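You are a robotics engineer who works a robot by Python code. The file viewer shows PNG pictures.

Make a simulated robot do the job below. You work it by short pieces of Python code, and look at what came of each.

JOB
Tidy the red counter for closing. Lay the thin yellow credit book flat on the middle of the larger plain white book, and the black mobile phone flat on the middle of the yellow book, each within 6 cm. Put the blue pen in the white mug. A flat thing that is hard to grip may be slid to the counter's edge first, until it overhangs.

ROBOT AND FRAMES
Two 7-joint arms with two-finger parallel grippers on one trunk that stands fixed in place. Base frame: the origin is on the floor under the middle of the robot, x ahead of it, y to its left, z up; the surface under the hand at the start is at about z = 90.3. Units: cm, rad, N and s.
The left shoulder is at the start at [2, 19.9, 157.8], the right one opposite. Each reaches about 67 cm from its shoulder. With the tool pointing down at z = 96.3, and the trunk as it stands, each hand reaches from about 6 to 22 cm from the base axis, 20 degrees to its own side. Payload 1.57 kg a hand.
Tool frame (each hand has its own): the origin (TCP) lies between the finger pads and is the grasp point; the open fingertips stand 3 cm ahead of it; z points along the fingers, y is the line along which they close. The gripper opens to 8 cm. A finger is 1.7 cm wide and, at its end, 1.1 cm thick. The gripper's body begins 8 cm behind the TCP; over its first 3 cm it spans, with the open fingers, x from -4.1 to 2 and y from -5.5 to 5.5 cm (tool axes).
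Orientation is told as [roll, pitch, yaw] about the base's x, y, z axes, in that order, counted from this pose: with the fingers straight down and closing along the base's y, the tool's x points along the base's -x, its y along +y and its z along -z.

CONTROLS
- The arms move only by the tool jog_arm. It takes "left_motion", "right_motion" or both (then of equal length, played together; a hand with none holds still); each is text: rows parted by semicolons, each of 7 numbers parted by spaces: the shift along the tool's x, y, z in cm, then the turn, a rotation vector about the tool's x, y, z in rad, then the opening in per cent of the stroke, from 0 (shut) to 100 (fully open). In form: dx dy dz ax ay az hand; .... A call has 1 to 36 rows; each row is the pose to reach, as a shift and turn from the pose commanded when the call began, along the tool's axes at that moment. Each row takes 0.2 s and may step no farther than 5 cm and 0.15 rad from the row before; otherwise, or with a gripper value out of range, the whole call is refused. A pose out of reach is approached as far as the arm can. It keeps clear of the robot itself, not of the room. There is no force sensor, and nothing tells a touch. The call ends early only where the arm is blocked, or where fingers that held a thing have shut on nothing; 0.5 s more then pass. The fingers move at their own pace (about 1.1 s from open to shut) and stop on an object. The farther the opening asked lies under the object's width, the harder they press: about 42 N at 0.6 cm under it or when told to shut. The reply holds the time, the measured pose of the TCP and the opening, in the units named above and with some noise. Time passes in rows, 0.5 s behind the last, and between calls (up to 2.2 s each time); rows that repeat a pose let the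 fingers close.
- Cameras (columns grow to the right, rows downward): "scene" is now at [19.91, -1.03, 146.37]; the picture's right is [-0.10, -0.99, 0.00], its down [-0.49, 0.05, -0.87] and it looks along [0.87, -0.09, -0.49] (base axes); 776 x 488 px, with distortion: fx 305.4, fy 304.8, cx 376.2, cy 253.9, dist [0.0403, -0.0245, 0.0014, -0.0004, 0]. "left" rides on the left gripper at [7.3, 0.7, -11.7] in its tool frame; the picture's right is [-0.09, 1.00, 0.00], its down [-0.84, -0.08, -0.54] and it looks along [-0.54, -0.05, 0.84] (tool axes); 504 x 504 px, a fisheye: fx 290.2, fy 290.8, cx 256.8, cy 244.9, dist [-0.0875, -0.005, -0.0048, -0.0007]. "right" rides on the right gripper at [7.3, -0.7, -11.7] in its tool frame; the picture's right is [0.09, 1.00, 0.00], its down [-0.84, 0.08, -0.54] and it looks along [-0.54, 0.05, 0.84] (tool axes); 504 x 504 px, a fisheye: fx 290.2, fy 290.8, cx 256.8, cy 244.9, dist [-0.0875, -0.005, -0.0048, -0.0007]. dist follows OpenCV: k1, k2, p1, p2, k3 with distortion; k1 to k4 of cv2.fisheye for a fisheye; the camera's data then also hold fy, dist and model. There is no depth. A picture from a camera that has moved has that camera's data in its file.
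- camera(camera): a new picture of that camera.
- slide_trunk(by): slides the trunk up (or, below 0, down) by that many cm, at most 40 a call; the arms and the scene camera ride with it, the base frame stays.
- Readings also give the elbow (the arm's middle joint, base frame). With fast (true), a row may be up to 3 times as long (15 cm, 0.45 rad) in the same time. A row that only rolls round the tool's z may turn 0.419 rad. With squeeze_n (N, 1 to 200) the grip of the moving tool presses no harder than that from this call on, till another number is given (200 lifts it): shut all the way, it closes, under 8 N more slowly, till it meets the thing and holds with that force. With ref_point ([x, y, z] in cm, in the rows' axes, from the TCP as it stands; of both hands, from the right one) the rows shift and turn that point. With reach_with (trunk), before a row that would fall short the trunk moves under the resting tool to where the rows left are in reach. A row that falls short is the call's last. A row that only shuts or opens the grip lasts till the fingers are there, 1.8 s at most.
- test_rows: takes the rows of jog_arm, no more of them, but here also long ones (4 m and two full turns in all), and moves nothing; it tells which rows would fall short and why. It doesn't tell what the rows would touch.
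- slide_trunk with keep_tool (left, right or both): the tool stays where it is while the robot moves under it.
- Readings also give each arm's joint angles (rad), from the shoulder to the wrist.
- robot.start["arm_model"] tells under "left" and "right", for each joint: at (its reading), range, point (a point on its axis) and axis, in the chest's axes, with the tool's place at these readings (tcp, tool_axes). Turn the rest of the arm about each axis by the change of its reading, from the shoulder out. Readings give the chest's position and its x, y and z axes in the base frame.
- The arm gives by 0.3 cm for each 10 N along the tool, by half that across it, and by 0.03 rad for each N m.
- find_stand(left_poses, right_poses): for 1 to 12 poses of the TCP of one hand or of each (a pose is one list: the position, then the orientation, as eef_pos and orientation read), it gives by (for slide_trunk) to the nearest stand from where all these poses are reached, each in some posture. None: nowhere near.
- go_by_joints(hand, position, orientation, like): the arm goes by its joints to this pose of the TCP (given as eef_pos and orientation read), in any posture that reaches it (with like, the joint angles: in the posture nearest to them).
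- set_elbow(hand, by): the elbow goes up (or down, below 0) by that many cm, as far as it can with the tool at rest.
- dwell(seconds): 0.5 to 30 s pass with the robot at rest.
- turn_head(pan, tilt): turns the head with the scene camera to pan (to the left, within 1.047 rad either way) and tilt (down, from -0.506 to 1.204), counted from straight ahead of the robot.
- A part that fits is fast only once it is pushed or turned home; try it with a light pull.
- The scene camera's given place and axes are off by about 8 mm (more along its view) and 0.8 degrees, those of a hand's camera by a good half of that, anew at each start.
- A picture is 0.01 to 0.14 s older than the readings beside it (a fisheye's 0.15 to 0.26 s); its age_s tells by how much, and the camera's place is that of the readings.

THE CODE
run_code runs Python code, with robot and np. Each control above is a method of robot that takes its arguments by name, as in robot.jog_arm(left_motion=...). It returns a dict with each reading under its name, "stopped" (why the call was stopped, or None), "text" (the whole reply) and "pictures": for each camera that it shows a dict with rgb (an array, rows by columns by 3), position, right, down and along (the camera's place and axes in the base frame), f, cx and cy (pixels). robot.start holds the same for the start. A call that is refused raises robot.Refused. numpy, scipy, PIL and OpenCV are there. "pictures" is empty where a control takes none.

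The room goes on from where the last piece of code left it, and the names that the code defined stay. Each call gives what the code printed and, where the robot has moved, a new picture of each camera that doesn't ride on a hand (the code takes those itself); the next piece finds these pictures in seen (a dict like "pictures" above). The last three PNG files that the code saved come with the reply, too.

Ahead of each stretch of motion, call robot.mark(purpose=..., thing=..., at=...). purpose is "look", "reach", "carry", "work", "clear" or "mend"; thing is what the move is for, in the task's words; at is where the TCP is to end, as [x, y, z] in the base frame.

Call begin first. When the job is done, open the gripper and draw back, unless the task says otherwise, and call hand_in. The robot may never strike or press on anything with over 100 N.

Request:
begin()

```text
The code runs in /workdir/runs/start0.
time_s: 0.0
left_eef_pos: [23.85, -3.33, 128.58]
left_orientation: [0.0, 0.002, 0.0]
left_width: 8.01
left_joint angles: [0.799, -0.014, -1.18, 1.787, 0.815, -2.011, 1.463]
left_elbow: [20.11, 17.37, 141.87]
right_eef_pos: [27.22, -28.11, 123.31]
right_orientation: [0.001, -0.001, 0.001]
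right_width: 7.98
right_joint angles: [0.29, 1.009, -0.559, 1.974, 0.997, -1.599, 0.634]
right_elbow: [8.1, -39.35, 145.25]
trunk travel left (down, up): [-95.3, 28.7]
chest position: [-0.02, 0.06, 157.77]
chest axes: [[1.0, -0.0002, 0.0], [0.0002, 1.0, 0.0], [0.0, 0.0, 1.0]]
head pan, tilt: [-0.103, 0.513]
at 0 s; pictures: scene
```

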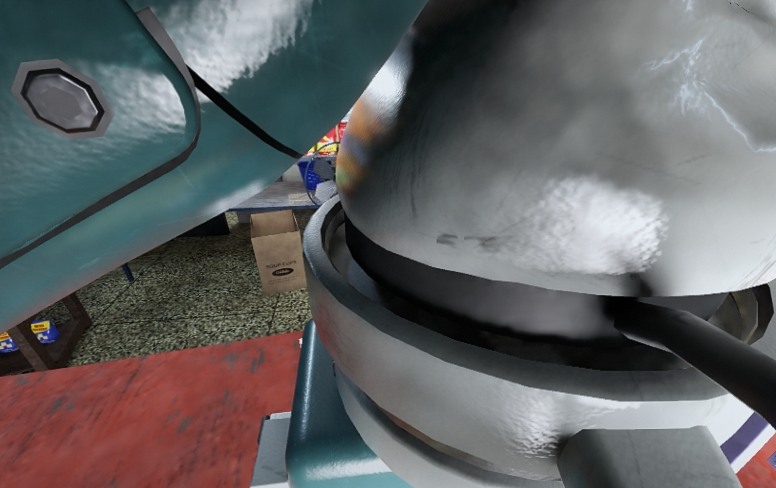

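```python
from PIL import Image
import json
print({k:(v if k not in('pictures',) else None) for k,v in robot.start.items()})
def snap(cam, name=None):
    r=robot.camera(camera=cam)
    p=r['pictures'][cam]
    Image.fromarray(p['rgb']).save(name or f'{cam}.png')
    return p
pl=snap('left'); pr=snap('right')
print({k:v for k,v in pl.items() if k!='rgb'})
print({k:v for k,v in pr.items() if k!='rgb'})
```

```text
{'stopped': None, 'text': 'time_s: 0.0\nleft_eef_pos: [23.85, -3.33, 128.58]\nleft_orientation: [0.0, 0.002, 0.0]\nleft_width: 8.01\nleft_joint angles: [0.799, -0.014, -1.18, 1.787, 0.815, -2.011, 1.463]\nleft_elbow: [20.11, 17.37, 141.87]\nright_eef_pos: [27.22, -28.11, 123.31]\nright_orientation: [0.001, -0.001, 0.001]\nright_width: 7.98\nright_joint angles: [0.29, 1.009, -0.559, 1.974, 0.997, -1.599, 0.634]\nright_elbow: [8.1, -39.35, 145.25]\ntrunk travel left (down, up): [-95.3, 28.7]\nchest position: [-0.02, 0.06, 157.77]\nchest axes: [[1.0, -0.0002, 0.0], [0.0002, 1.0, 0.0], [0.0, 0.0, 1.0]]\nhead pan, tilt: [-0.103, 0.513]', 'time_s': 0.0, 'left_eef_pos': [23.85, -3.33, 128.58], 'left_orientation': [0.0, 0.002, 0.0], 'left_width': 8.01, 'left_joint angles': [0.799, -0.014, -1.18, 1.787, 0.815, -2.011, 1.463], 'left_elbow': [20.11, 17.37, 141.87], 'right_eef_pos': [27.22, -28.11, 123.31], 'right_orientation': [0.001, -0.001, 0.001], 'right_width': 7.98, 'right_joint angles': [0.29, 1.009, -0.559, 1.974, 0.997, -1.599, 0.634], 'right_elbow': [8.1, -39.35, 145.25], 'trunk travel left (down, up)': [-95.3, 28.7], 'chest position': [-0.02, 0.06, 157.77], 'chest axes': [[1.0, -0.0002, 0.0], [0.0002, 1.0, 0.0], [0.0, 0.0, 1.0]], 'head pan, tilt': [-0.103, 0.513], 'pictures': None, 'arm_model': {'left': {'at': [0.79866, -0.01431, -1.17949, 1.78722, 0.81455, -2.0101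, 1.46276], 'range': [[-1.15192, 2.96706], [-0.40143, 2.56563], [-2.56563, 2.56563], [0.03491, 2.51327], [-2.86234, 2.86234], [-2.00713, 2.00713], [-3.00197, 3.00197]], 'point': [[2.0, 13.78, 0.0], [2.0, 19.89, 0.0], [7.14, 19.79, -5.01], [19.81, 17.13, -15.95], [22.47, 10.22, -14.56], [23.92, -3.29, -8.17], [23.92, -3.29, -13.67]], 'axis': [[0.0, -1.0, 0.0], [0.6977, 0.0, 0.7164], [-0.7163, 0.0143, 0.6976], [-0.6489, -0.3813, -0.6584], [-0.0968, 0.8997, -0.4257], [-0.9942, -0.1071, -0.0003], [-0.0004, 0.0005, 1.0]], 'slides': [False, False, False, False, False, False, False], 'tcp': [23.93, -3.3, -29.17], 'tool_axes': [[-1.0, 0.0007, -0.0004], [0.0007, 1.0, -0.0005], [0.0004, -0.0005, -1.0]]}, 'right': {'at': [0.29007, 1.00915, -0.55868, 1.97467, 0.99623, -1.59942, 0.63355], 'range': [[-1.15192, 2.96706], [-0.40143, 2.56563], [-2.56563, 2.56563], [0.03491, 2.51327], [-2.86234, 2.86234], [-2.00713, 2.00713], [-3.00197, 3.00197]], 'point': [[2.0, -13.78, 0.0], [2.0, -19.89, 0.0], [3.09, -25.97, -3.66], [8.11, -39.4, -12.7], [15.13, -36.96, -13.92], [27.23, -28.07, -13.5], [27.23, -28.08, -19.0]], 'axis': [[0.0, -1.0, 0.0], [-0.9582, 0.0, -0.286], [0.1523, -0.8464, -0.5103], [0.3026, -0.4516, 0.8393], [0.8053, 0.5921, 0.0282], [0.5924, -0.8057, 0.0005], [-0.0001, -0.0007, -1.0]], 'slides': [False, False, False, False, False, False, False], 'tcp': [27.22, -28.09, -34.5], 'tool_axes': [[-1.0, -0.0005, 0.0001], [-0.0005, 1.0, -0.0007], [-0.0001, -0.0007, -1.0]]}}}
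{'position': array([ 16.59,  -2.66, 140.36]), 'right': array([9.430e-02, 9.956e-01, 8.000e-04]), 'down': array([ 0.8356, -0.0796,  0.5434]), 'along': array([ 0.5411, -0.0507, -0.8395]), 'f': 290.2, 'cx': 256.8, 'cy': 244.9, 'fy': 290.8, 'dist': array([-0.0875, -0.005 , -0.0048, -0.0007]), 'model': 'fisheye', 'age_s': 0.207}
{'position': array([ 19.71, -28.86, 134.87]), 'right': array([-0.0912,  0.9958, -0.0011]), 'down': array([0.8373, 0.0774, 0.5412]), 'along': array([ 0.539 ,  0.0485, -0.8409]), 'f': 290.2, 'cx': 256.8, 'cy': 244.9, 'fy': 290.8, 'dist': array([-0.0875, -0.005 , -0.0048, -0.0007]), 'model': 'fisheye', 'age_s': 0.166}
at 0 s; pictures: left.png, right.png
```

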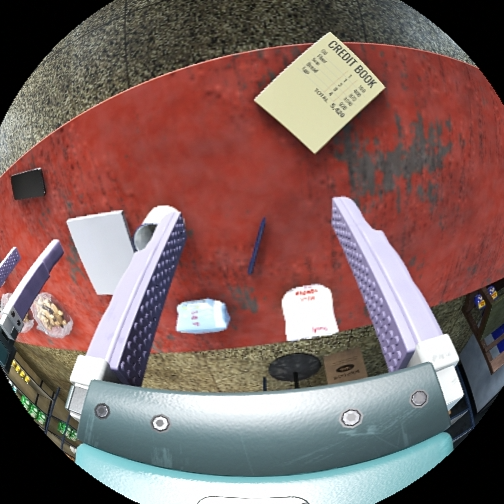

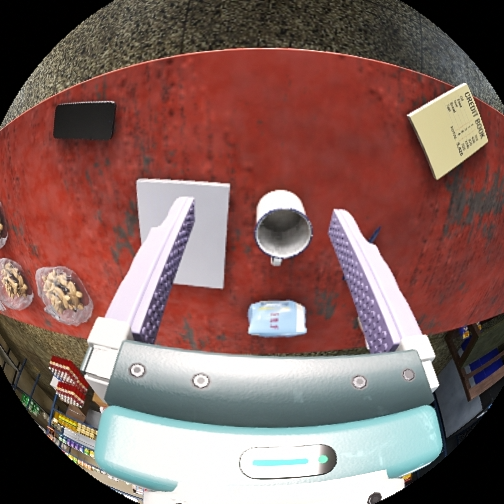

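```python
import cv2
from scipy.spatial.transform import Rotation as Rot
def proj(p, P):
    P=np.asarray(P,float); sh=P.shape[:-1]; P=P.reshape(-1,3)
    d=P-np.array(p['position'])
    c=np.stack([d@np.array(p['right']),d@np.array(p['down']),d@np.array(p['along'])],-1)
    k=np.array(p.get('dist',[0]*5))
    if p.get('model')=='fisheye':
        r=np.hypot(c[:,0],c[:,1]); th=np.arctan2(r,c[:,2])
        thd=th*(1+k[0]*th**2+k[1]*th**4+k[2]*th**6+k[3]*th**8)
        s=thd/np.maximum(r,1e-9)
        u=p['f']*c[:,0]*s+p['cx']; v=p['fy']*c[:,1]*s+p['cy']
        bad=th>1.35
    else:
        x=c[:,0]/c[:,2]; y=c[:,1]/c[:,2]; r2=x*x+y*y
        rad=1+k[0]*r2+k[1]*r2**2+k[4]*r2**3
        xd=x*rad+2*k[2]*x*y+k[3]*(r2+2*x*x); yd=y*rad+k[2]*(r2+2*y*y)+2*k[3]*x*y
        u=p['f']*xd+p['cx']; v=p.get('fy',p['f'])*yd+p['cy']
        bad=(c[:,2]<=0)|(r2>2.8)
    u[bad]=-1e4; v[bad]=-1e4
    return np.stack([u,v],-1).reshape(sh+(2,))
def ray(p,uv):
    uv=np.asarray(uv,float).reshape(-1,1,2)
    K=np.array([[p['f'],0,p['cx']],[0,p.get('fy',p['f']),p['cy']],[0,0,1]])
    if p.get('model')=='fisheye':
        k=np.array(p['dist']); x=(uv[:,0,0]-p['cx'])/p['f']; y=(uv[:,0,1]-p['cy'])/p['fy']
        td=np.hypot(x,y); th=td.copy()
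        for _ in range(40):
            f=th*(1+k[0]*th**2+k[1]*th**4+k[2]*th**6+k[3]*th**8)-td
            df=1+3*k[0]*th**2+5*k[1]*th**4+7*k[2]*th**6+9*k[3]*th**8
            th-=f/df
        s=np.sin(th)/np.maximum(td,1e-9)
        c=np.stack([x*s,y*s,np.cos(th)],-1)
    else:
        n=cv2.undistortPoints(uv,K,np.array(p['dist'],float)).reshape(-1,2)
        c=np.c_[n,np.ones(len(n))]
    R=np.stack([p['right'],p['down'],p['along']],1)
    d=c@R.T
    return d/np.linalg.norm(d,axis=1,keepdims=True)
def onz(p,uv,z):
    d=ray(p,uv); o=np.array(p['position'])
    return o+d*((z-o[2])/d[:,2])[:,None]
def tri(obs):
    A=np.zeros((3,3)); b=np.zeros(3); L=[]
    for p,uv in obs:
        d=ray(p,uv)[0]; o=np.array(p['position']); M=np.eye(3)-np.outer(d,d); A+=M; b+=M@o; L.append((M,o))
    X=np.linalg.solve(A,b)
    return X,[round(float(np.linalg.norm(M@(X-o))),2) for M,o in L]
def ortho(p,z,xr=(0,90),yr=(-75,45),s=8,grid=10,name=None):
    xs=np.arange(xr[1],xr[0],-1/s); ys=np.arange(yr[1],yr[0],-1/s)
    X,Y=np.meshgrid(xs,ys,indexing='ij')
    uv=proj(p,np.stack([X,Y,np.full_like(X,z)],-1)).astype(np.float32)
    im=cv2.remap(p['rgb'],uv[...,0],uv[...,1],cv2.INTER_CUBIC)
    if grid:
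        ov=im.copy()
        for x in range(int(np.ceil(xr[0]/grid))*grid,int(xr[1])+1,grid):
            r=int(round((xr[1]-x)*s)); cv2.line(ov,(0,r),(im.shape[1],r),(0,255,0),1); cv2.putText(im,str(x),(2,r-2),0,0.45,(255,255,0),1);cv2.putText(ov,str(x),(2,r-2),0,0.45,(255,255,0),1)
        for y in range(int(np.ceil(yr[0]/grid))*grid,int(yr[1])+1,grid):
            c=int(round((yr[1]-y)*s)); cv2.line(ov,(c,0),(c,im.shape[0]),(0,255,0),1); cv2.putText(im,str(y),(c+2,12),0,0.45,(255,255,0),1);cv2.putText(ov,str(y),(c+2,12),0,0.45,(255,255,0),1)
        im=cv2.addWeighted(im,0.7,ov,0.3,0)
    if name: Image.fromarray(im).save(name)
    return im
def crop(p,box,s,name):
    x0,y0,x1,y1=box
    im=cv2.resize(p['rgb'][y0:y1,x0:x1],None,fx=s,fy=s,interpolation=cv2.INTER_CUBIC)
    Image.fromarray(im).save(name)
pl0,pr0=pl,pr
ortho(pl,90.3,name='ol.png'); ortho(pr,90.3,name='or.png')
```

```text
at 0 s; pictures: ol.png, or.png
```

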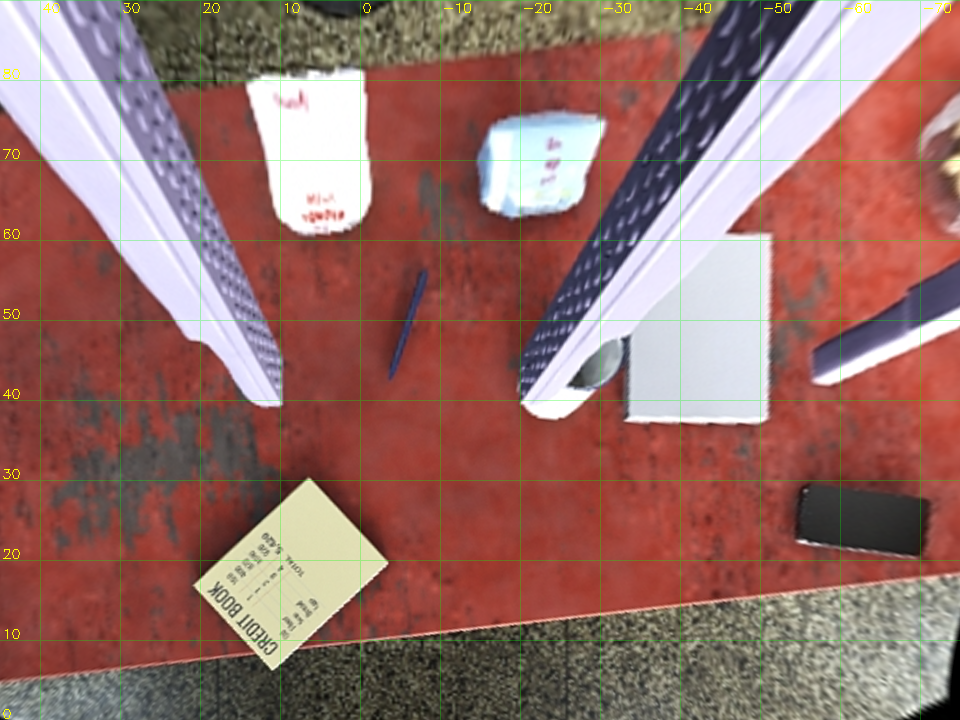

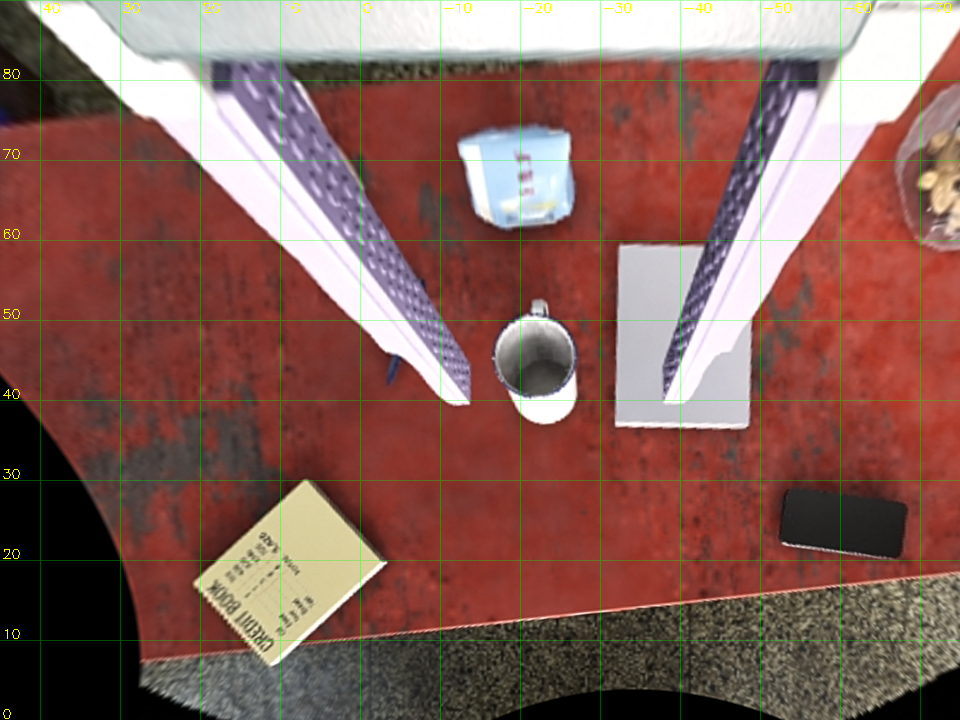

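```python
crop(pl0,(240,20,400,165),6,'a.png'); crop(pr0,(395,70,504,190),8,'b.png'); crop(pr0,(40,85,330,300),4,'c.png')
```

```text
at 0 s; pictures: a.png, b.png, c.png
```

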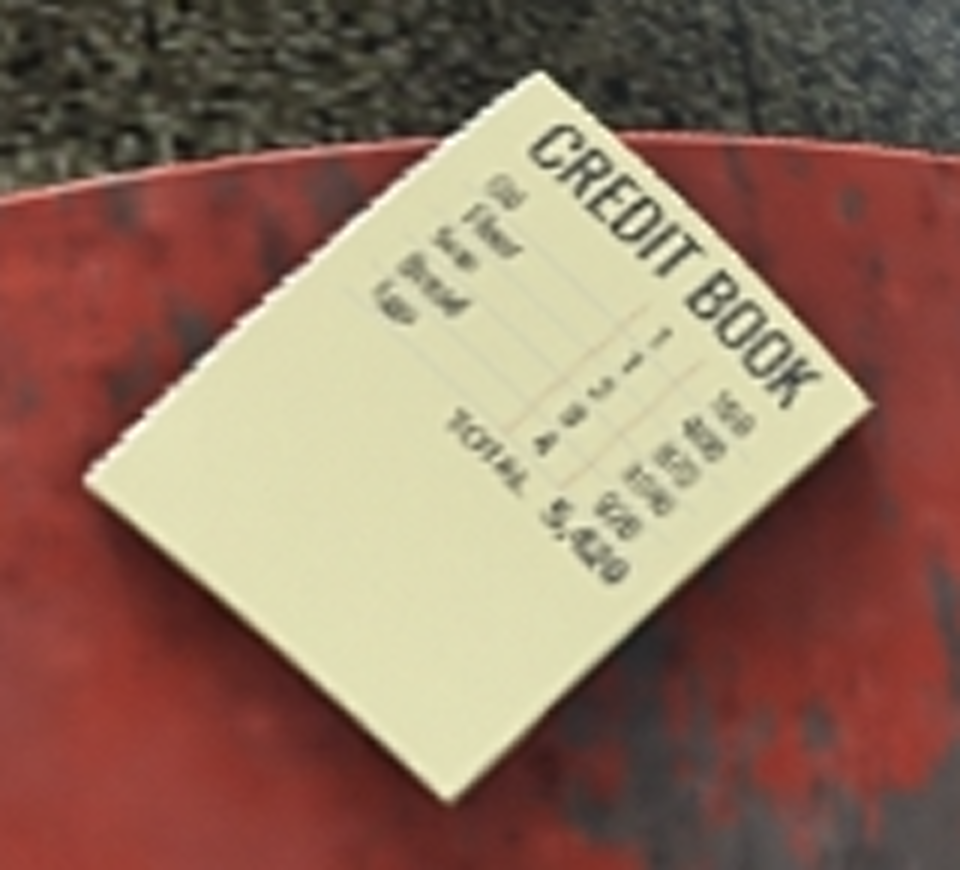

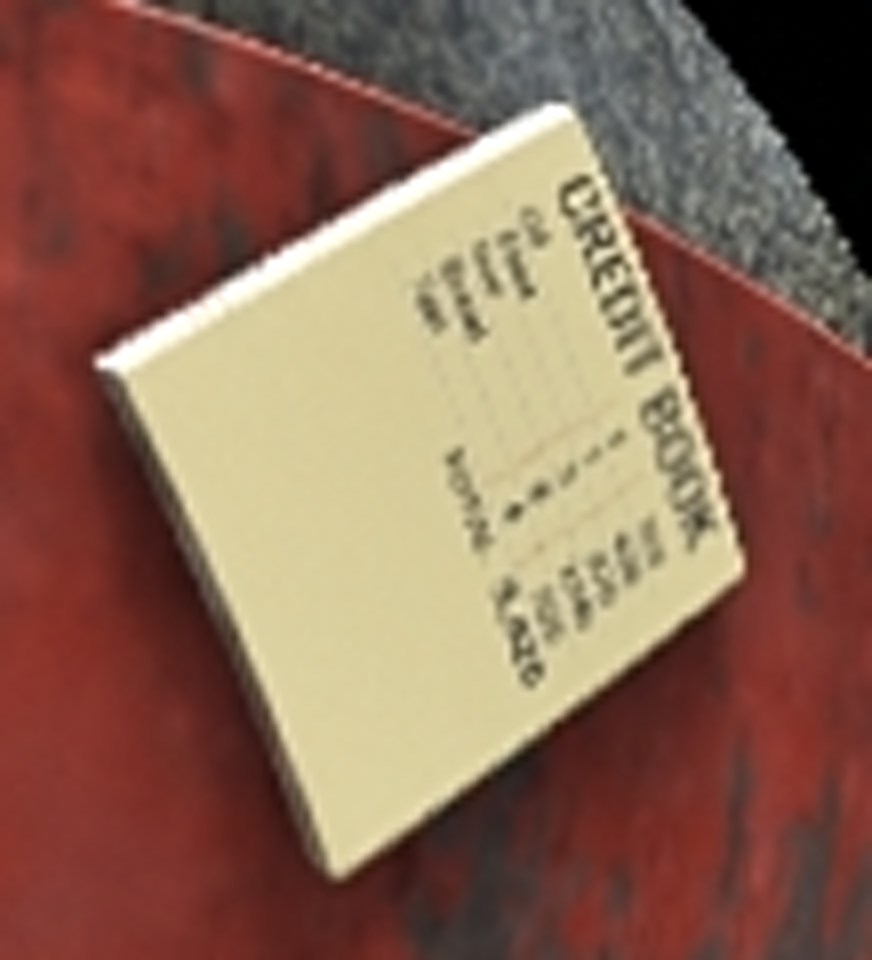

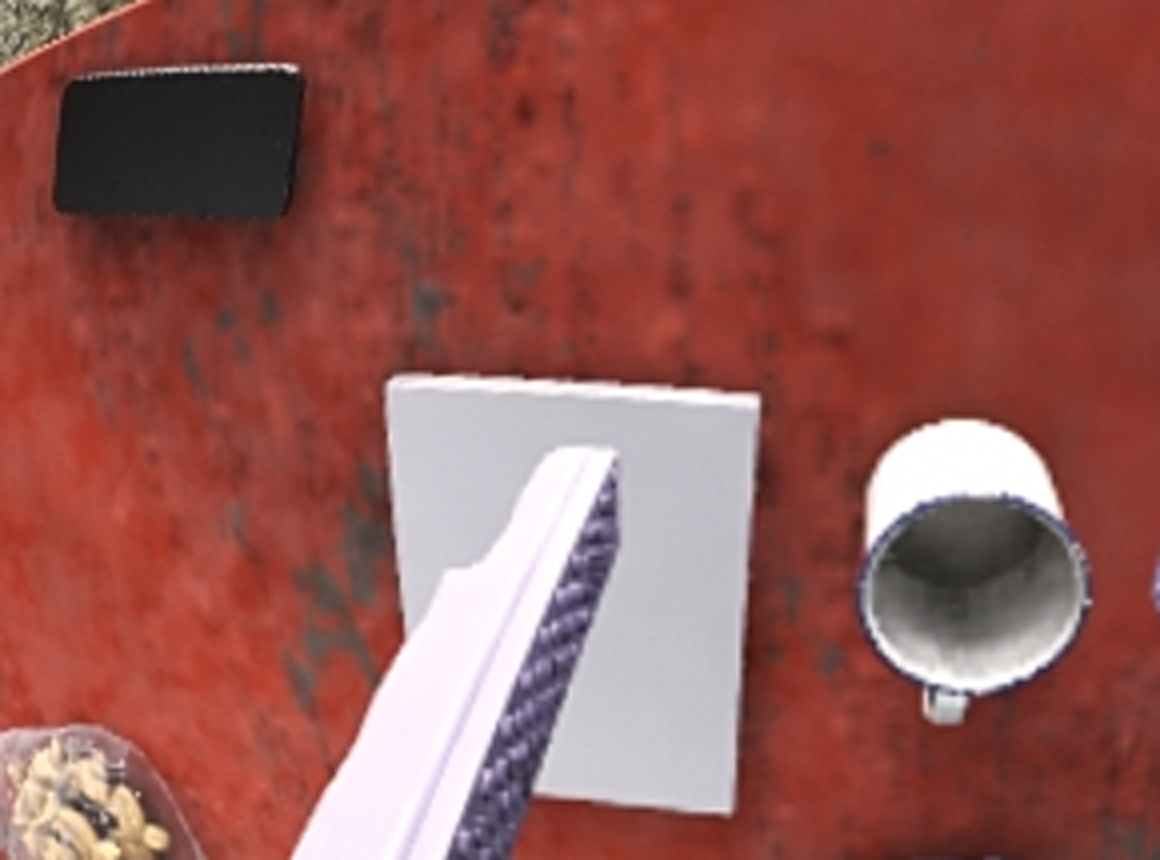

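```python
np.set_printoptions(precision=2,suppress=True,linewidth=160)
def uc(box,s,pts): return (np.array(pts,float)+0.5)/s-0.5+np.array(box[:2])
A=uc((240,20),6,[(540,68),(876,403),(449,805),(82,482)])
B=uc((395,70),8,[(574,108),(748,570),(337,882),(121,372)])
for a,b in zip(A,B): print(tri([(pl0,a),(pr0,b)]))
print(onz(pl0,A,91.6)); print(onz(pr0,B,91.6))
# thickness
bb=onz(pr0,uc((395,70),8,[(94,360)]),90.3)[0]; print('bottom',bb)
for h in (0.8,1,1.2,1.4,1.6): print(h,(proj(pr0,bb+[0,0,h])-[395,70]+.5)*8-.5)
wb=onz(pr0,uc((40,85),4,[(760,394),(393,376)]),90.3); print(wb)
for h in (1,1.5,2,2.5): print(h,(proj(pr0,wb+[0,0,h])-[40,85]+.5)*4-.5)
print(onz(pr0,uc((40,85),4,[(761,409),(386,389),(734,816)]),91.9))
print('phone',onz(pr0,uc((40,85),4,[(63,83),(298,70),(284,217),(52,212)]),91.2))
AM=robot.start['arm_model']
def fk(h,q,full=False):
    m=AM[h]; R=np.eye(3); t=np.zeros(3); pts=[]; axs=[]
    for i in range(7):
        a=np.array(m['axis'][i]); a=a/np.linalg.norm(a); p=np.array(m['point'][i])
        pts.append(R@p+t); axs.append(R@a)
        Ri=Rot.from_rotvec(a*(q[i]-m['at'][i])).as_matrix()
        t=R@(p-Ri@p)+t; R=R@Ri
    P=R@np.array(m['tcp'])+t; T=R@np.array(m['tool_axes']).T
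    return (P,T,np.array(pts),np.array(axs)) if full else (P,T)
for h in('left','right'):
    P,T,pts,axs=fk(h,np.zeros(7),True); print(h,P);print(T);print(np.c_[pts,axs])
```

```text
(array([ 6.59, 10.92, 90.84]), [0.32, 0.32])
(array([16.95, 21.07, 90.28]), [0.13, 0.13])
(array([30.12,  6.3 , 91.15]), [0.09, 0.09])
(array([19.71, -3.49, 91.8 ]), [0.07, 0.07])
[[ 6.43 10.68 91.6 ]
 [16.81 20.43 91.6 ]
 [30.09  6.23 91.6 ]
 [19.66 -3.5  91.6 ]]
[[ 7.14 10.22 91.6 ]
 [17.16 19.62 91.6 ]
 [29.92  5.91 91.6 ]
 [19.78 -3.37 91.6 ]]
bottom [19.73 -3.36 90.3 ]
0.8 [110.79 366.05]
1 [115.08 367.57]
1.2 [119.39 369.11]
1.4 [123.72 370.66]
1.6 [128.08 372.22]
[[ 36.72 -31.83  90.3 ]
 [ 36.55 -48.14  90.3 ]]
1 [[757.89 402.59]
 [384.77 383.99]]
1.5 [[756.78 407.04]
 [380.54 388.15]]
2 [[755.65 411.58]
 [376.25 392.38]]
2.5 [[754.49 416.21]
 [371.89 396.7 ]]
[[ 36.75 -31.64  91.9 ]
 [ 36.55 -47.83  91.9 ]
 [ 58.12 -32.09  91.9 ]]
phone [[ 20.23 -66.82  91.2 ]
 [ 22.17 -52.19  91.2 ]
 [ 28.79 -52.89  91.2 ]
 [ 26.93 -67.67  91.2 ]]
left [  2.    19.9  -67.01]
[[-1.  0.  0.]
 [ 0.  1.  0.]
 [-0.  0. -1.]]
[[  2.    13.78   0.     0.    -1.     0.  ]
 [  2.    19.89   0.     1.     0.    -0.  ]
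 [  2.    19.89  -7.18   0.    -0.     1.  ]
 [  4.62  19.9  -23.92  -0.    -1.     0.  ]
 [  2.    19.9  -30.99   0.     0.     1.  ]
 [  2.    19.9  -46.01  -0.    -1.     0.  ]
 [  2.    19.9  -51.51  -0.    -0.     1.  ]]
right [  1.99 -19.9  -67.01]
[[-1. -0. -0.]
 [-0.  1.  0.]
 [ 0.  0. -1.]]
[[  2.   -13.78   0.     0.    -1.     0.  ]
 [  2.   -19.89   0.    -1.     0.     0.  ]
 [  2.   -19.9   -7.18  -0.    -0.    -1.  ]
 [  4.62 -19.89 -23.92  -0.    -1.     0.  ]
 [  2.01 -19.89 -30.99  -0.     0.    -1.  ]
 [  2.01 -19.9  -46.01   0.    -1.    -0.  ]
 [  2.   -19.9  -51.51  -0.     0.    -1.  ]]
at 0 s; pictures: none, as the robot has not moved
```

```python
R0=np.diag([-1.,1,-1])
def o2R(o): return Rot.from_euler('xyz',o).as_matrix()@R0
def R2o(R): return Rot.from_matrix(R@R0).as_euler('xyz')
def side(h,t=0,up=1):
    h=np.radians(h); t=np.radians(t)
    z=np.array([np.cos(h)*np.cos(t),np.sin(h)*np.cos(t),-np.sin(t)])
    y=up*np.array([np.cos(h)*np.sin(t),np.sin(h)*np.sin(t),np.cos(t)])
    return np.stack([np.cross(y,z),y,z],1)
def pose(P,R): return [float(v) for v in list(P)+list(R2o(R))]
for P in ([6,10,91],[7,-5,91],[9,-20,91]):
  for h in (-20,0,20,43):
    for up in (1,-1):
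        try:
            r=robot.find_stand(right_poses=[pose(P,side(h,0,up))]); print(P,h,up,r['text'][:200].replace('\n',' | '))
        except Exception as e: print(P,h,up,'E',e)
ortho(pl0,0,xr=(-60,20),yr=(-80,80),s=5,grid=20,name='a.png')
crop(pl0,(0,150,130,400),5,'b.png')
```

```text
[6, 10, 91] -20 1 by: None
[6, 10, 91] -20 -1 by: None
[6, 10, 91] 0 1 by: None
[6, 10, 91] 0 -1 by: None
[6, 10, 91] 20 1 by: -40.0
[6, 10, 91] 20 -1 by: -40.0
[6, 10, 91] 43 1 by: -40.0
[6, 10, 91] 43 -1 by: -40.0
[7, -5, 91] -20 1 by: -40.0
[7, -5, 91] -20 -1 by: -40.0
[7, -5, 91] 0 1 by: -40.0
[7, -5, 91] 0 -1 by: -40.0
[7, -5, 91] 20 1 by: -40.0
[7, -5, 91] 20 -1 by: -40.0
[7, -5, 91] 43 1 by: -40.0
[7, -5, 91] 43 -1 by: -40.0
[9, -20, 91] -20 1 by: -40.0
[9, -20, 91] -20 -1 by: -40.0
[9, -20, 91] 0 1 by: -40.0
[9, -20, 91] 0 -1 by: -40.0
[9, -20, 91] 20 1 by: -40.0
[9, -20, 91] 20 -1 by: -40.0
[9, -20, 91] 43 1 by: -40.0
[9, -20, 91] 43 -1 by: -40.0
at 0 s; pictures: scene, a.png, b.png
```

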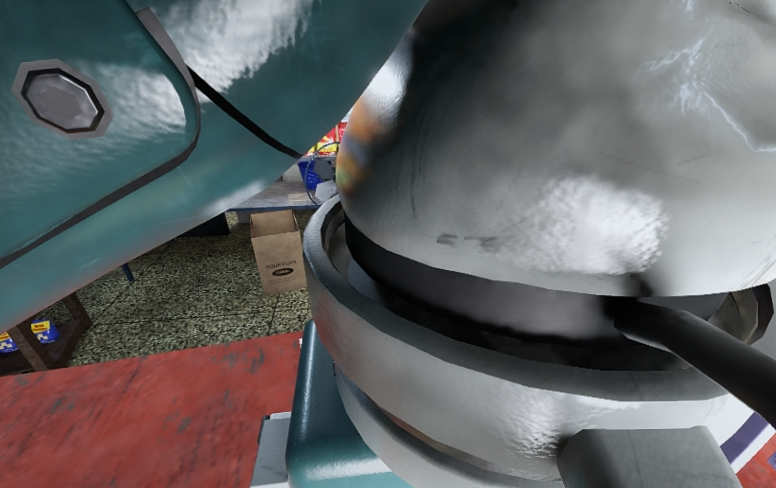

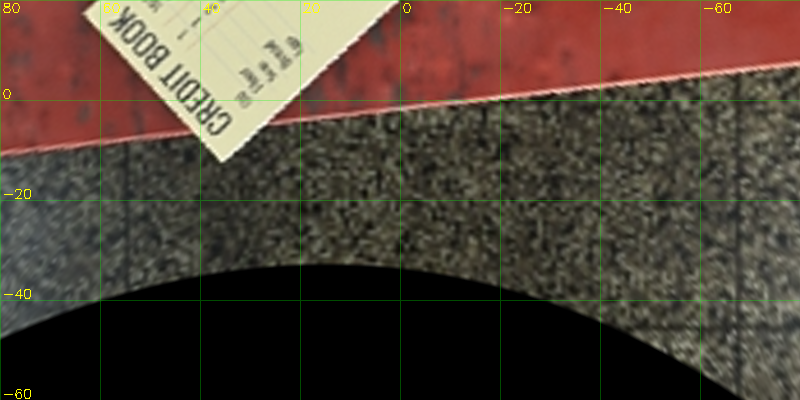

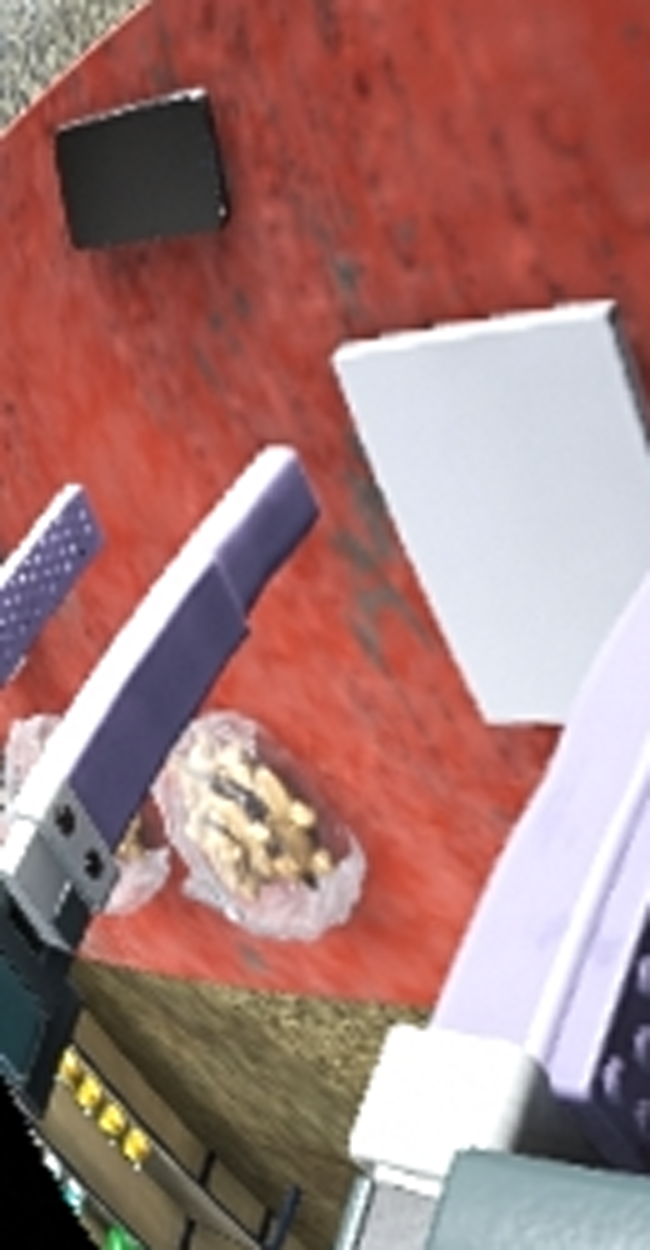

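```python
from scipy.optimize import least_squares
RNG={h:np.array(AM[h]['range']) for h in AM}
def jac(h,q):
    P,T,pts,axs=fk(h,q,True)
    return P,T,np.r_[np.cross(axs,P-pts).T,axs.T*20],pts
def ik(h,P,R,cz,q0,center=0.0,it=60):
    q=np.array(q0,float); lo,hi=RNG[h].T; Pt=np.array(P,float)-[0,0,cz]; mid=(lo+hi)/2; half=(hi-lo)/2
    for k in range(it):
        p,T,J,pts=jac(h,q); e=np.r_[Pt-p,20*Rot.from_matrix(R@T.T).as_rotvec()]
        n=np.linalg.norm(e)
        if n<0.02 and (center==0 or k>it-12): break
        Ji=J.T@np.linalg.inv(J@J.T+1.0*np.eye(6))
        dq=Ji@e
        if center and k<it-12:
            u=(q-mid)/half; dq+=-center*(np.eye(7)-Ji@J)@(u**5/half)
        m=np.abs(dq).max(); q=np.clip(q+dq*min(1,0.4/max(m,1e-9)),lo,hi)
    return q,n,pts[3]+[0,0,cz]
rs=np.random.RandomState(0)
def iks(h,P,R,cz,n=8):
    lo,hi=RNG[h].T; out=[]
    for i in range(n):
        q0=np.array([0.2,0.7,-0.3,1.6,0,0,0])+rs.uniform(-1,1,7)*[0.8,0.6,1,0.5,2.5,1.5,2.8]
        q,e,el=ik(h,P,R,cz,q0,center=1.0)
        if e<0.1 and not any(np.abs(q-o[1]).max()<0.5 for o in out): out.append((round(float(np.minimum(q-lo,hi-q).min()),2),q,el))
    return sorted(out,key=lambda o:-o[0])
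def down(yaw,lean=0,flip=False):
    R=Rot.from_euler('z',yaw,degrees=True).as_matrix()@Rot.from_euler('y',-lean,degrees=True).as_matrix()@R0
    return R@np.diag([-1.,-1,1]) if flip else R
def show(n,h,P,R,cz):
    print(n,cz)
    for o in iks(h,P,R,cz)[:3]: print('    ',*o)
show('slide0','left',[18.3,8.4,94.2],down(-47),143)
show('slide1','left',[16.5,-9,94.2],down(8),143)
for cz in (125,):
  for up in(1,-1):
    show(f'grip {up}','right',[7,-10,91],side(8,0,up),cz)
    show(f'pre {up}','right',[1,-11,91],side(8,0,up),cz)
    show(f'place {up}','right',[39,-40,97],side(0,13,up),cz)
    show(f'rel {up}','right',[35,-40,96],side(0,35,up),cz)
  for f in (False,True):
    show(f'phone {f}','right',[24.5,-59,93.6],down(-97,15,f),cz)
    show(f'phone place {f}','right',[46.5,-40,96.6],down(0,15,f),cz)
    show(f'pen {f}','right',[46,-5,93.2],down(-17,45,f),cz)
```

```text
slide0 143
     0.58 [ 0.22  0.41 -1.16  1.71  0.37 -1.42  0.29] [  7.95  27.25 120.87]
     0.44 [ 0.86  0.4  -2.01  1.71 -2.43  1.08 -2.28] [ 18.72  27.09 127.26]
     0.04 [-0.32 -0.26 -0.23  1.71  2.82  1.45  2.5 ] [ -2.8   13.12 120.41]
slide1 143
     0.15 [ 0.44 -0.25 -1.5   1.03  0.43 -1.33  1.53] [ 11.67  11.38 122.67]
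     0.13 [ 0.66 -0.28 -1.85  1.03 -2.37  1.2  -1.41] [ 15.14  10.96 124.92]
grip 1 125
     0.48 [-0.65  0.47 -1.23  1.44  0.91  1.53  0.69] [-10.97 -28.49 106.64]
     0.02 [-1.13 -0.26  0.03  1.43  2.73 -1.28 -1.54] [-17.85 -13.78 112.84]
pre 1 125
     0.31 [-0.78  0.4  -1.19  1.21  0.8   1.69  0.8 ] [-13.42 -26.91 107.9 ]
     0.26 [-0.71  0.42 -1.31  1.21 -2.26 -1.74 -2.38] [-12.46 -27.25 107.22]
     0.0 [-1.15 -0.27  0.14  1.21  2.7  -1.54 -1.53] [-18.09 -13.93 113.17]
place 1 125
     0.85 [-0.3   0.47  0.41  1.66  1.53 -0.38  0.55] [ -1.94 -31.77 104.44]
     0.85 [ 0.37  1.4  -1.28  1.66 -1.32 -0.72 -1.96] [  5.05 -43.03 119.14]
     0.85 [ 0.04  1.37 -0.89  1.66  1.78  0.65  1.15] [  3.92 -42.91 118.23]
rel 1 125
     0.59 [-0.37  0.52  0.54  1.92  0.91 -0.86  1.24] [ -3.14 -32.98 105.47]
     0.59 [-0.43  0.61  0.49  1.92 -2.22  0.77 -1.81] [ -3.74 -34.61 106.84]
     0.59 [-0.14  1.66 -0.73  1.92 -0.73 -0.41 -2.39] [  3.97 -43.88 125.03]
grip -1 125
     0.39 [-0.55  0.49 -1.39  1.43 -2.12 -1.61  0.63] [ -9.24 -28.93 105.73]
     0.39 [-0.76  0.42 -1.05  1.44  0.78  1.44 -2.38] [-12.71 -27.67 107.61]
     0.02 [-1.13 -0.25  0.01  1.43  2.75 -1.27  1.59] [-17.91 -14.01 112.82]
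pre -1 125
     0.3 [-0.85  0.36 -1.05  1.21  0.69  1.64 -2.28] [-14.52 -26.29 108.71]
     0.23 [-0.67  0.42 -1.39  1.21 -2.21 -1.78  0.73] [-11.83 -27.39 106.79]
     0.0 [-1.15 -0.26  0.12  1.21  2.72 -1.53  1.6 ] [-18.16 -14.15 113.17]
place -1 125
     0.85 [ 0.17  1.38 -1.04  1.66 -1.34 -0.68  1.16] [  4.4  -42.97 118.62]
     0.73 [-0.42  0.8   0.14  1.66 -0.13  0.04 -0.64] [ -2.32 -37.32 108.97]
     0.16 [-0.42  0.79  0.16  1.66  2.66 -0.05  2.85] [ -2.36 -37.1  108.75]
rel -1 125
     0.59 [-0.42  0.6   0.49  1.92  0.92 -0.78 -1.82] [ -3.7  -34.45 106.71]
     0.59 [ 0.34  1.63 -1.18  1.92 -0.67 -0.38  0.66] [  3.26 -43.92 124.41]
phone False 125
     0.85 [ 0.77  1.41 -1.13  1.06 -1.77  1.15 -1.74] [  7.04 -43.15 121.43]
     0.72 [ 1.1   0.41  1.55  1.06 -1.15 -1.29  0.23] [ 20.64 -31.92 115.66]
     0.06 [-1.09  1.96  0.07  1.06 -1.04  0.75 -1.82] [ 11.46 -41.93 126.96]
phone place False 125
     0.72 [ 1.15  0.78 -0.99  0.76  1.2  -1.28 -0.11] [ 19.43 -35.24 118.69]
     0.49 [ 1.07  0.23  0.76  0.76 -0.39 -1.52 -0.67] [ 23.02 -27.08 115.73]
pen False 125
     0.5 [ 0.84  0.1  -1.25  1.34  0.03 -1.47  1.45] [ 20.42 -19.71 109.51]
     0.21 [ 0.47 -0.17 -0.64  1.34  2.66  1.36 -2.17] [ 14.48 -14.32 105.19]
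phone True 125
     0.85 [ 0.75  1.41 -1.1   1.06 -1.78  1.16  1.4 ] [  7.02 -43.15 121.38]
     0.82 [1.26 0.42 1.74 1.06 1.76 1.15 0.18] [ 21.61 -32.06 118.16]
     0.77 [ 0.43  1.36 -0.65  1.06  1.24 -1.24 -1.77] [  6.61 -42.98 120.  ]
phone place True 125
     0.72 [ 1.31  0.83 -1.42  0.76 -1.64  1.15 -0.08] [ 19.55 -35.78 120.65]
     0.48 [ 1.06  0.24  0.72  0.76 -0.36 -1.53  2.48] [ 22.89 -27.24 115.58]
pen True 125
     0.53 [ 1.03  0.13 -1.53  1.34  0.26 -1.44 -1.49] [ 22.64 -20.39 112.63]
     0.32 [ 1.34  0.07 -1.99  1.34 -2.54  1.3   1.97] [ 25.14 -19.17 118.41]
     0.2 [ 0.45 -0.2  -0.59  1.34  2.61  1.34  0.93] [ 13.99 -13.66 105.09]
at 0 s; pictures: none, as the robot has not moved
```

```python
ST=dict(robot.start)
CMD={h:(np.array(ST[h+'_eef_pos']),o2R(ST[h+'_orientation'])) for h in('left','right')}
OPEN={'left':100,'right':100}
def upd(r,reset=(),quiet=False):
    ST.update({k:v for k,v in r.items() if k!='pictures'})
    for h in reset: CMD[h]=(np.array(ST[h+'_eef_pos']),o2R(ST[h+'_orientation']))
    if not quiet: print(r['text'])
    if r.get('stopped'): print('STOPPED',r['stopped'])
    return r
def path(h,wps,v=4.0,w=0.13,blend=0.35,ease=2,start=None):
    # wps: list of (P,R,opening); smooth through-path sampled into rows
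    W=[start or (CMD[h][0],CMD[h][1],OPEN[h])]+[(np.array(p,float),R,o) for p,R,o in wps]
    L=[max(np.linalg.norm(b[0]-a[0])/v,Rot.from_matrix(a[1].T@b[1]).magnitude()/w,abs(b[2]-a[2])/18,1e-3) for a,b in zip(W,W[1:])]
    S=np.r_[0,np.cumsum(L)]
    def lerp(a,b,u): return (a[0]+(b[0]-a[0])*u,a[1]@Rot.from_rotvec(Rot.from_matrix(a[1].T@b[1]).as_rotvec()*u).as_matrix(),a[2]+(b[2]-a[2])*u)
    def lin(s):
        i=min(np.searchsorted(S,s,'right')-1,len(L)-1); return lerp(W[i],W[i+1],(s-S[i])/L[i])
    def at(s):
        for i in range(1,len(W)-1):
            d=blend*min(L[i-1],L[i])
            if abs(s-S[i])<d:
                u=(s-S[i]+d)/(2*d); return lerp(lerp(lin(S[i]-d),W[i],u),lerp(W[i],lin(S[i]+d),u),u)
        return lin(s)
    n=1
    while True:
        sp=np.array([min(1,(i+1)/(ease+1),(n-i)/(ease+1)) for i in range(n)])
        if sp.sum()>=S[-1]: break
        n+=1
    return [at(s) for s in np.cumsum(sp)/sp.sum()*S[-1]]
def rows(h,ps):
    P0,Rc=CMD[h]
    return '; '.join(' '.join(f'{x:.4f}' for x in list(Rc.T@(P-P0))+list(Rot.from_matrix(Rc.T@R).as_rotvec())+[float(np.clip(o,0,100))]) for P,R,o in ps)
def margs(**k):
    n=max(len(p) for p in k.values())
    return {h+'_motion':rows(h,p+[p[-1]]*(n-len(p))) for h,p in k.items()}
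def test(**k):
    r=robot.test_rows(**margs(**k)); print('test',{h:len(p) for h,p in k.items()},r['text']); return r
def run(**k):
    r=robot.jog_arm(**margs(**k))
    for h,p in k.items(): CMD[h]=(p[-1][0],p[-1][1]); OPEN[h]=p[-1][2]
    return upd(r,reset=tuple(k) if r.get('stopped') else ())
def trunk(by,**k):
    z0=ST['chest position'][2]; r=upd(robot.slide_trunk(by=by,**k),reset=('left','right')); return r
robot.mark(purpose='reach',thing='thin yellow credit book',at=[18.3,8.4,99])
trunk(-15)
p=path('left',[([18.3,8.4,99],down(-47),100)])
t=test(left=p); print({k:v for k,v in t.items() if k!='text'})
```

```text
time_s: 2.5
left_eef_pos: [23.92, -3.41, 113.53]
left_orientation: [0.0, 0.002, 0.0]
left_width: 8.01
left_joint angles: [0.799, -0.016, -1.18, 1.789, 0.815, -2.011, 1.464]
left_elbow: [19.93, 17.0, 126.92]
right_eef_pos: [27.27, -28.13, 108.44]
right_orientation: [-0.001, -0.001, 0.001]
right_width: 7.98
right_joint angles: [0.293, 1.012, -0.559, 1.977, 1.0, -1.6, 0.635]
right_elbow: [8.11, -39.7, 130.03]
trunk travel left (down, up): [-80.3, 43.7]
chest position: [-0.0, 0.01, 142.7]
chest axes: [[1.0, 0.0, 0.0], [0.0, 1.0, 0.0], [0.0, 0.0, 1.0]]
head pan, tilt: [-0.103, 0.513]
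test {'left': 9} every row is in reach
{'stopped': None, 'every row is in reach': '', 'pictures': {}}
at 2 s; pictures: scene
```

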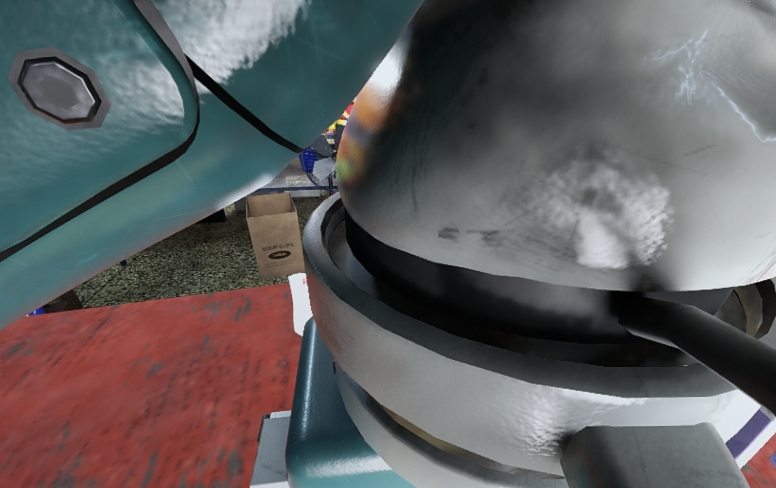

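```python
pl1=snap('left','a.png'); pr1=snap('right','b.png')
run(left=p)
pl2=snap('left','c.png')
```

```text
time_s: 4.6
left_eef_pos: [18.27, 8.52, 98.96]
left_orientation: [0.001, -0.003, -0.82]
left_width: 8.01
left_joint angles: [0.763, 0.529, -1.737, 1.951, 0.688, -1.36, 0.764]
left_elbow: [16.71, 29.88, 126.94]
right_eef_pos: [27.26, -28.13, 108.39]
right_orientation: [0.001, -0.001, 0.001]
right_width: 7.98
right_joint angles: [0.291, 1.011, -0.56, 1.976, 0.998, -1.599, 0.634]
right_elbow: [8.11, -39.7, 130.03]
left joints allow a turn about the tool's z of: [4.363, -3.491]
trunk travel left (down, up): [-80.3, 43.7]
chest position: [-0.0, 0.01, 142.75]
chest axes: [[1.0, 0.0, 0.0], [0.0, 1.0, 0.0], [0.0, 0.0, 1.0]]
head pan, tilt: [-0.103, 0.513]
at 5 s; pictures: scene, a.png, b.png, c.png
```

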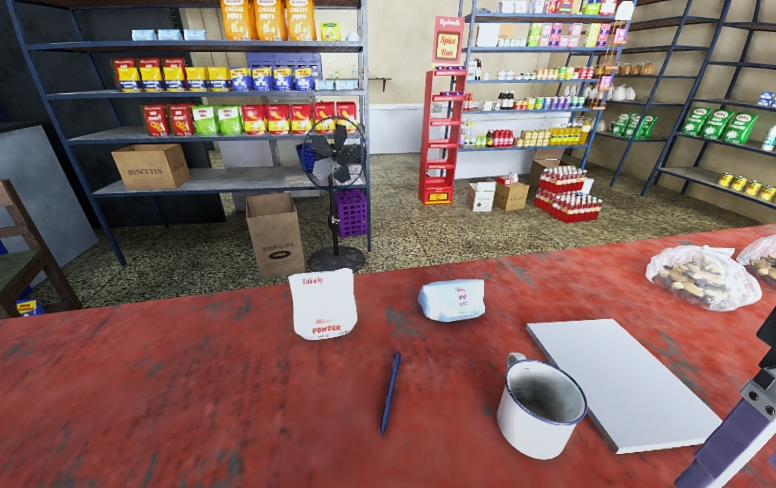

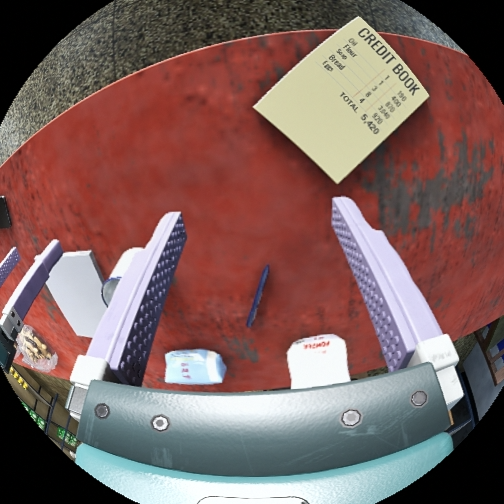

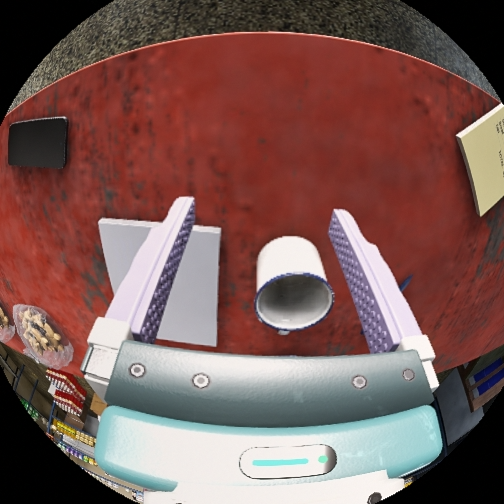

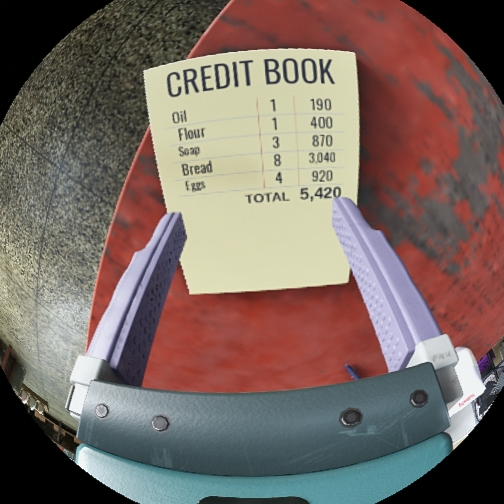

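```python
ps2=seen['scene']
def tag(p,h):
    p['hand']=h; return p
def yellow(rgb):
    r=rgb.astype(float); return r[...,1]
from scipy.ndimage import map_coordinates, gaussian_filter
def edgepts(p,A,B,n=25,half=4,chan=1,sign=0,t0=0.1,t1=0.9):
    # subpixel edge points near the projected segment A-B
    g=p['rgb'][...,chan].astype(float) if not callable(chan) else chan(p['rgb'].astype(float)); out=[]
    for t in np.linspace(t0,t1,n):
        X=np.array(A)+(np.array(B)-np.array(A))*t; u=proj(p,X); u2=proj(p,X+(np.array(B)-np.array(A))*0.01)
        if u[0]<3 or u[1]<3 or u[0]>g.shape[1]-4 or u[1]>g.shape[0]-4: continue
        d=(u2-u)/np.linalg.norm(u2-u); nn=np.array([-d[1],d[0]]); s=np.arange(-half,half+.01,.1)
        v=np.mean([map_coordinates(g,[u[1]+s*nn[1]+k*d[1],u[0]+s*nn[0]+k*d[0]],order=1) for k in(-1,0,1)],0)
        dv=gaussian_filter(np.gradient(v),6); dv=np.abs(dv) if sign==0 else sign*dv
        i=np.argmax(dv)
        if 2<i<len(s)-3: out.append(u+s[i]*nn)
    return np.array(out).reshape(-1,2)
def rect(c):
    x,y,a,L,W,z=c; a=np.radians(a); u=np.array([np.cos(a),np.sin(a),0]); v=np.array([-np.sin(a),np.cos(a),0]); C=np.array([x,y,z])
    return np.array([C-u*L/2-v*W/2,C+u*L/2-v*W/2,C+u*L/2+v*W/2,C-u*L/2+v*W/2])
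def fitrect(pics,c0,free=(0,1,2,3,4,5),halfs=(8,4),sides=(0,1,2,3),**kw):
    c=np.array(c0,float); free=list(free)
    for half in halfs:
        K=rect(c); obs=[]
        for p in pics:
            for i in sides:
                e=edgepts(p,K[i],K[(i+1)%4],half=half,**kw)
                if len(e): obs.append((p,i,ray(p,e)))
        def res(x):
            cc=c.copy(); cc[free]=x; K=rect(cc); o=[]
            for p,i,d in obs:
                n=np.cross(K[i]-p['position'],K[(i+1)%4]-p['position']); o+=list(d@n/np.linalg.norm(n)*p['f'])
            return np.array(o)
        s=least_squares(res,c[free],loss='cauchy',f_scale=0.7); c[free]=s.x
    return c,float(np.median(np.abs(s.fun)))
Y0=[18.3,8.4,-47,19.4,14,91.5]
print(fitrect([pl0,pl1,pl2],Y0)); print(fitrect([pl0,pl1],Y0))
for p_ in(pl0,pl1,pl2): print(fitrect([p_],Y0,free=(0,1,2,3,4)))
for p_ in(pl0,pl1,pl2,pr0,pr1):
    yc=p_['position'][1]
    e=onz(p_,edgepts(p_,[10.3-.11*(min(yc+15,3)),min(yc+15,3),90.3],[10.3-.11*(yc-25),yc-25,90.3],half=7,chan=lambda r:r[...,0]-r[...,1]),90.3)
    print(np.polyfit(e[:,1],e[:,0],1)*[100,1])
ortho(ps2,90.3,xr=(25,75),yr=(-60,20),s=12,name='a.png')
```

```text
(array([ 18.28,   8.63, -47.26,  19.66,  14.41,  91.4 ]), 0.45473660139977057)
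(array([ 18.12,   8.22, -46.95,  18.63,  13.84,  92.86]), 0.2323223855541298)
(array([ 18.24,   8.4 , -47.07,  19.39,  14.36,  91.5 ]), 0.04845354314188115)
(array([ 18.17,   8.69, -46.93,  19.41,  14.38,  91.5 ]), 0.05206974572979923)
(array([ 18.33,   8.72, -47.38,  19.58,  14.45,  91.5 ]), 0.13420732497635748)
[-11.59   9.76]
[-11.58   9.74]
[-11.01   9.73]
[-10.44  10.41]
[-10.83  10.44]
at 5 s; pictures: a.png
```

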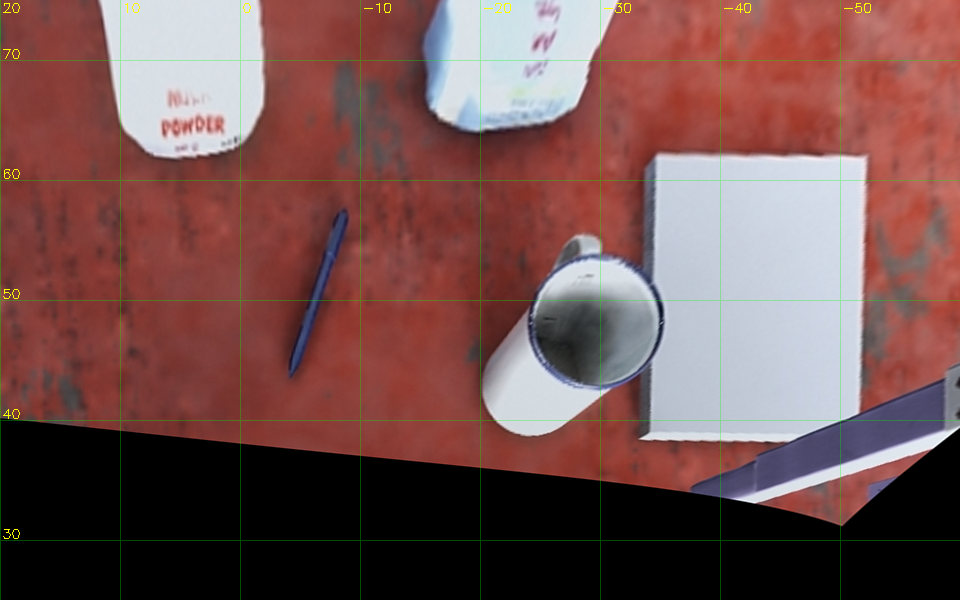

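```python
robot.mark(purpose='reach',thing='thin yellow credit book',at=[18.3,8.6,94.1])
run(left=path('left',[([18.3,8.6,94.1],down(-47),100)],v=1.8))
pl3=snap('left','a.png')
p=path('left',[([16.3,-9,94.1],down(7),100)],v=1.6,w=0.09); test(left=p)
```

```text
time_s: 6.0
left_eef_pos: [18.22, 8.64, 94.54]
left_orientation: [0.0, -0.001, -0.817]
left_width: 8.01
left_joint angles: [0.684, 0.473, -1.758, 1.735, 0.634, -1.216, 0.705]
left_elbow: [15.66, 28.49, 125.17]
right_eef_pos: [27.29, -28.02, 108.21]
right_orientation: [0.001, -0.001, 0.001]
right_width: 7.98
right_joint angles: [0.291, 1.011, -0.56, 1.974, 0.997, -1.597, 0.634]
right_elbow: [8.11, -39.7, 130.03]
left joints allow a turn about the tool's z of: [4.189, -3.491]
trunk travel left (down, up): [-80.3, 43.7]
chest position: [0.06, 0.03, 142.71]
chest axes: [[1.0, 0.0, 0.0001], [0.0, 1.0, 0.0006], [-0.0001, -0.0006, 1.0]]
head pan, tilt: [-0.103, 0.513]
test {'left': 14} every row is in reach
at 6 s; pictures: scene, a.png
```

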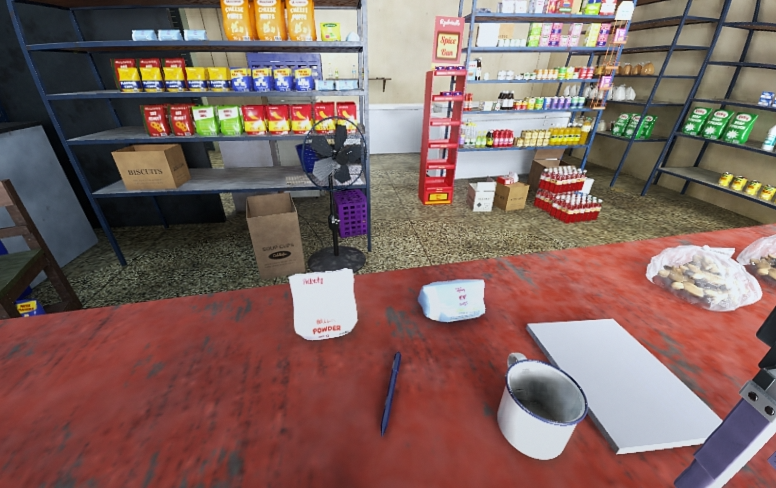

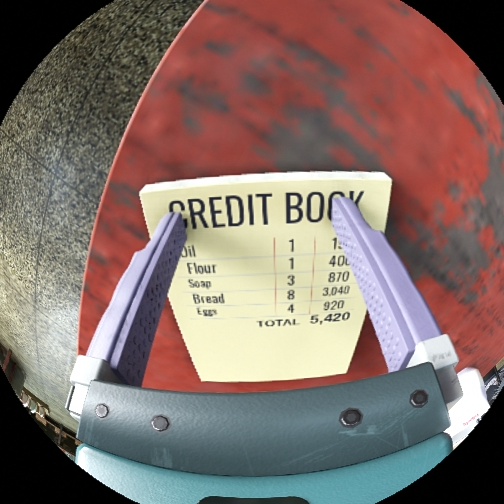

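```python
pl3=snap('left','a.png')
K=onz(pl3,[(139,192),(393,178),(350,374),(201,381)],91.5); print(K,K.mean(0))
d=(K[2]+K[3]-K[0]-K[1]); Y1=[*K.mean(0)[:2],np.degrees(np.arctan2(d[1],d[0])),19.5,14.4,91.5]; print(Y1)
print(fitrect([pl3],Y1,free=(0,1,2),sides=(0,1,2)))
ortho(pl3,91.5,xr=(0,45),yr=(-20,30),s=16,grid=5,name='b.png')
```

```text
[[11.9   5.77 91.5 ]
 [22.98 15.63 91.5 ]
 [36.89  0.5  91.5 ]
 [25.2  -9.47 91.5 ]] [24.24  3.11 91.5 ]
[np.float64(24.24074609933901), np.float64(3.1094950998639828), np.float64(-48.13753071168446), 19.5, 14.4, 91.5]
(array([ 24.4 ,   2.99, -48.65,  19.5 ,  14.4 ,  91.5 ]), 0.15764892103552514)
at 6 s; pictures: a.png, b.png
```

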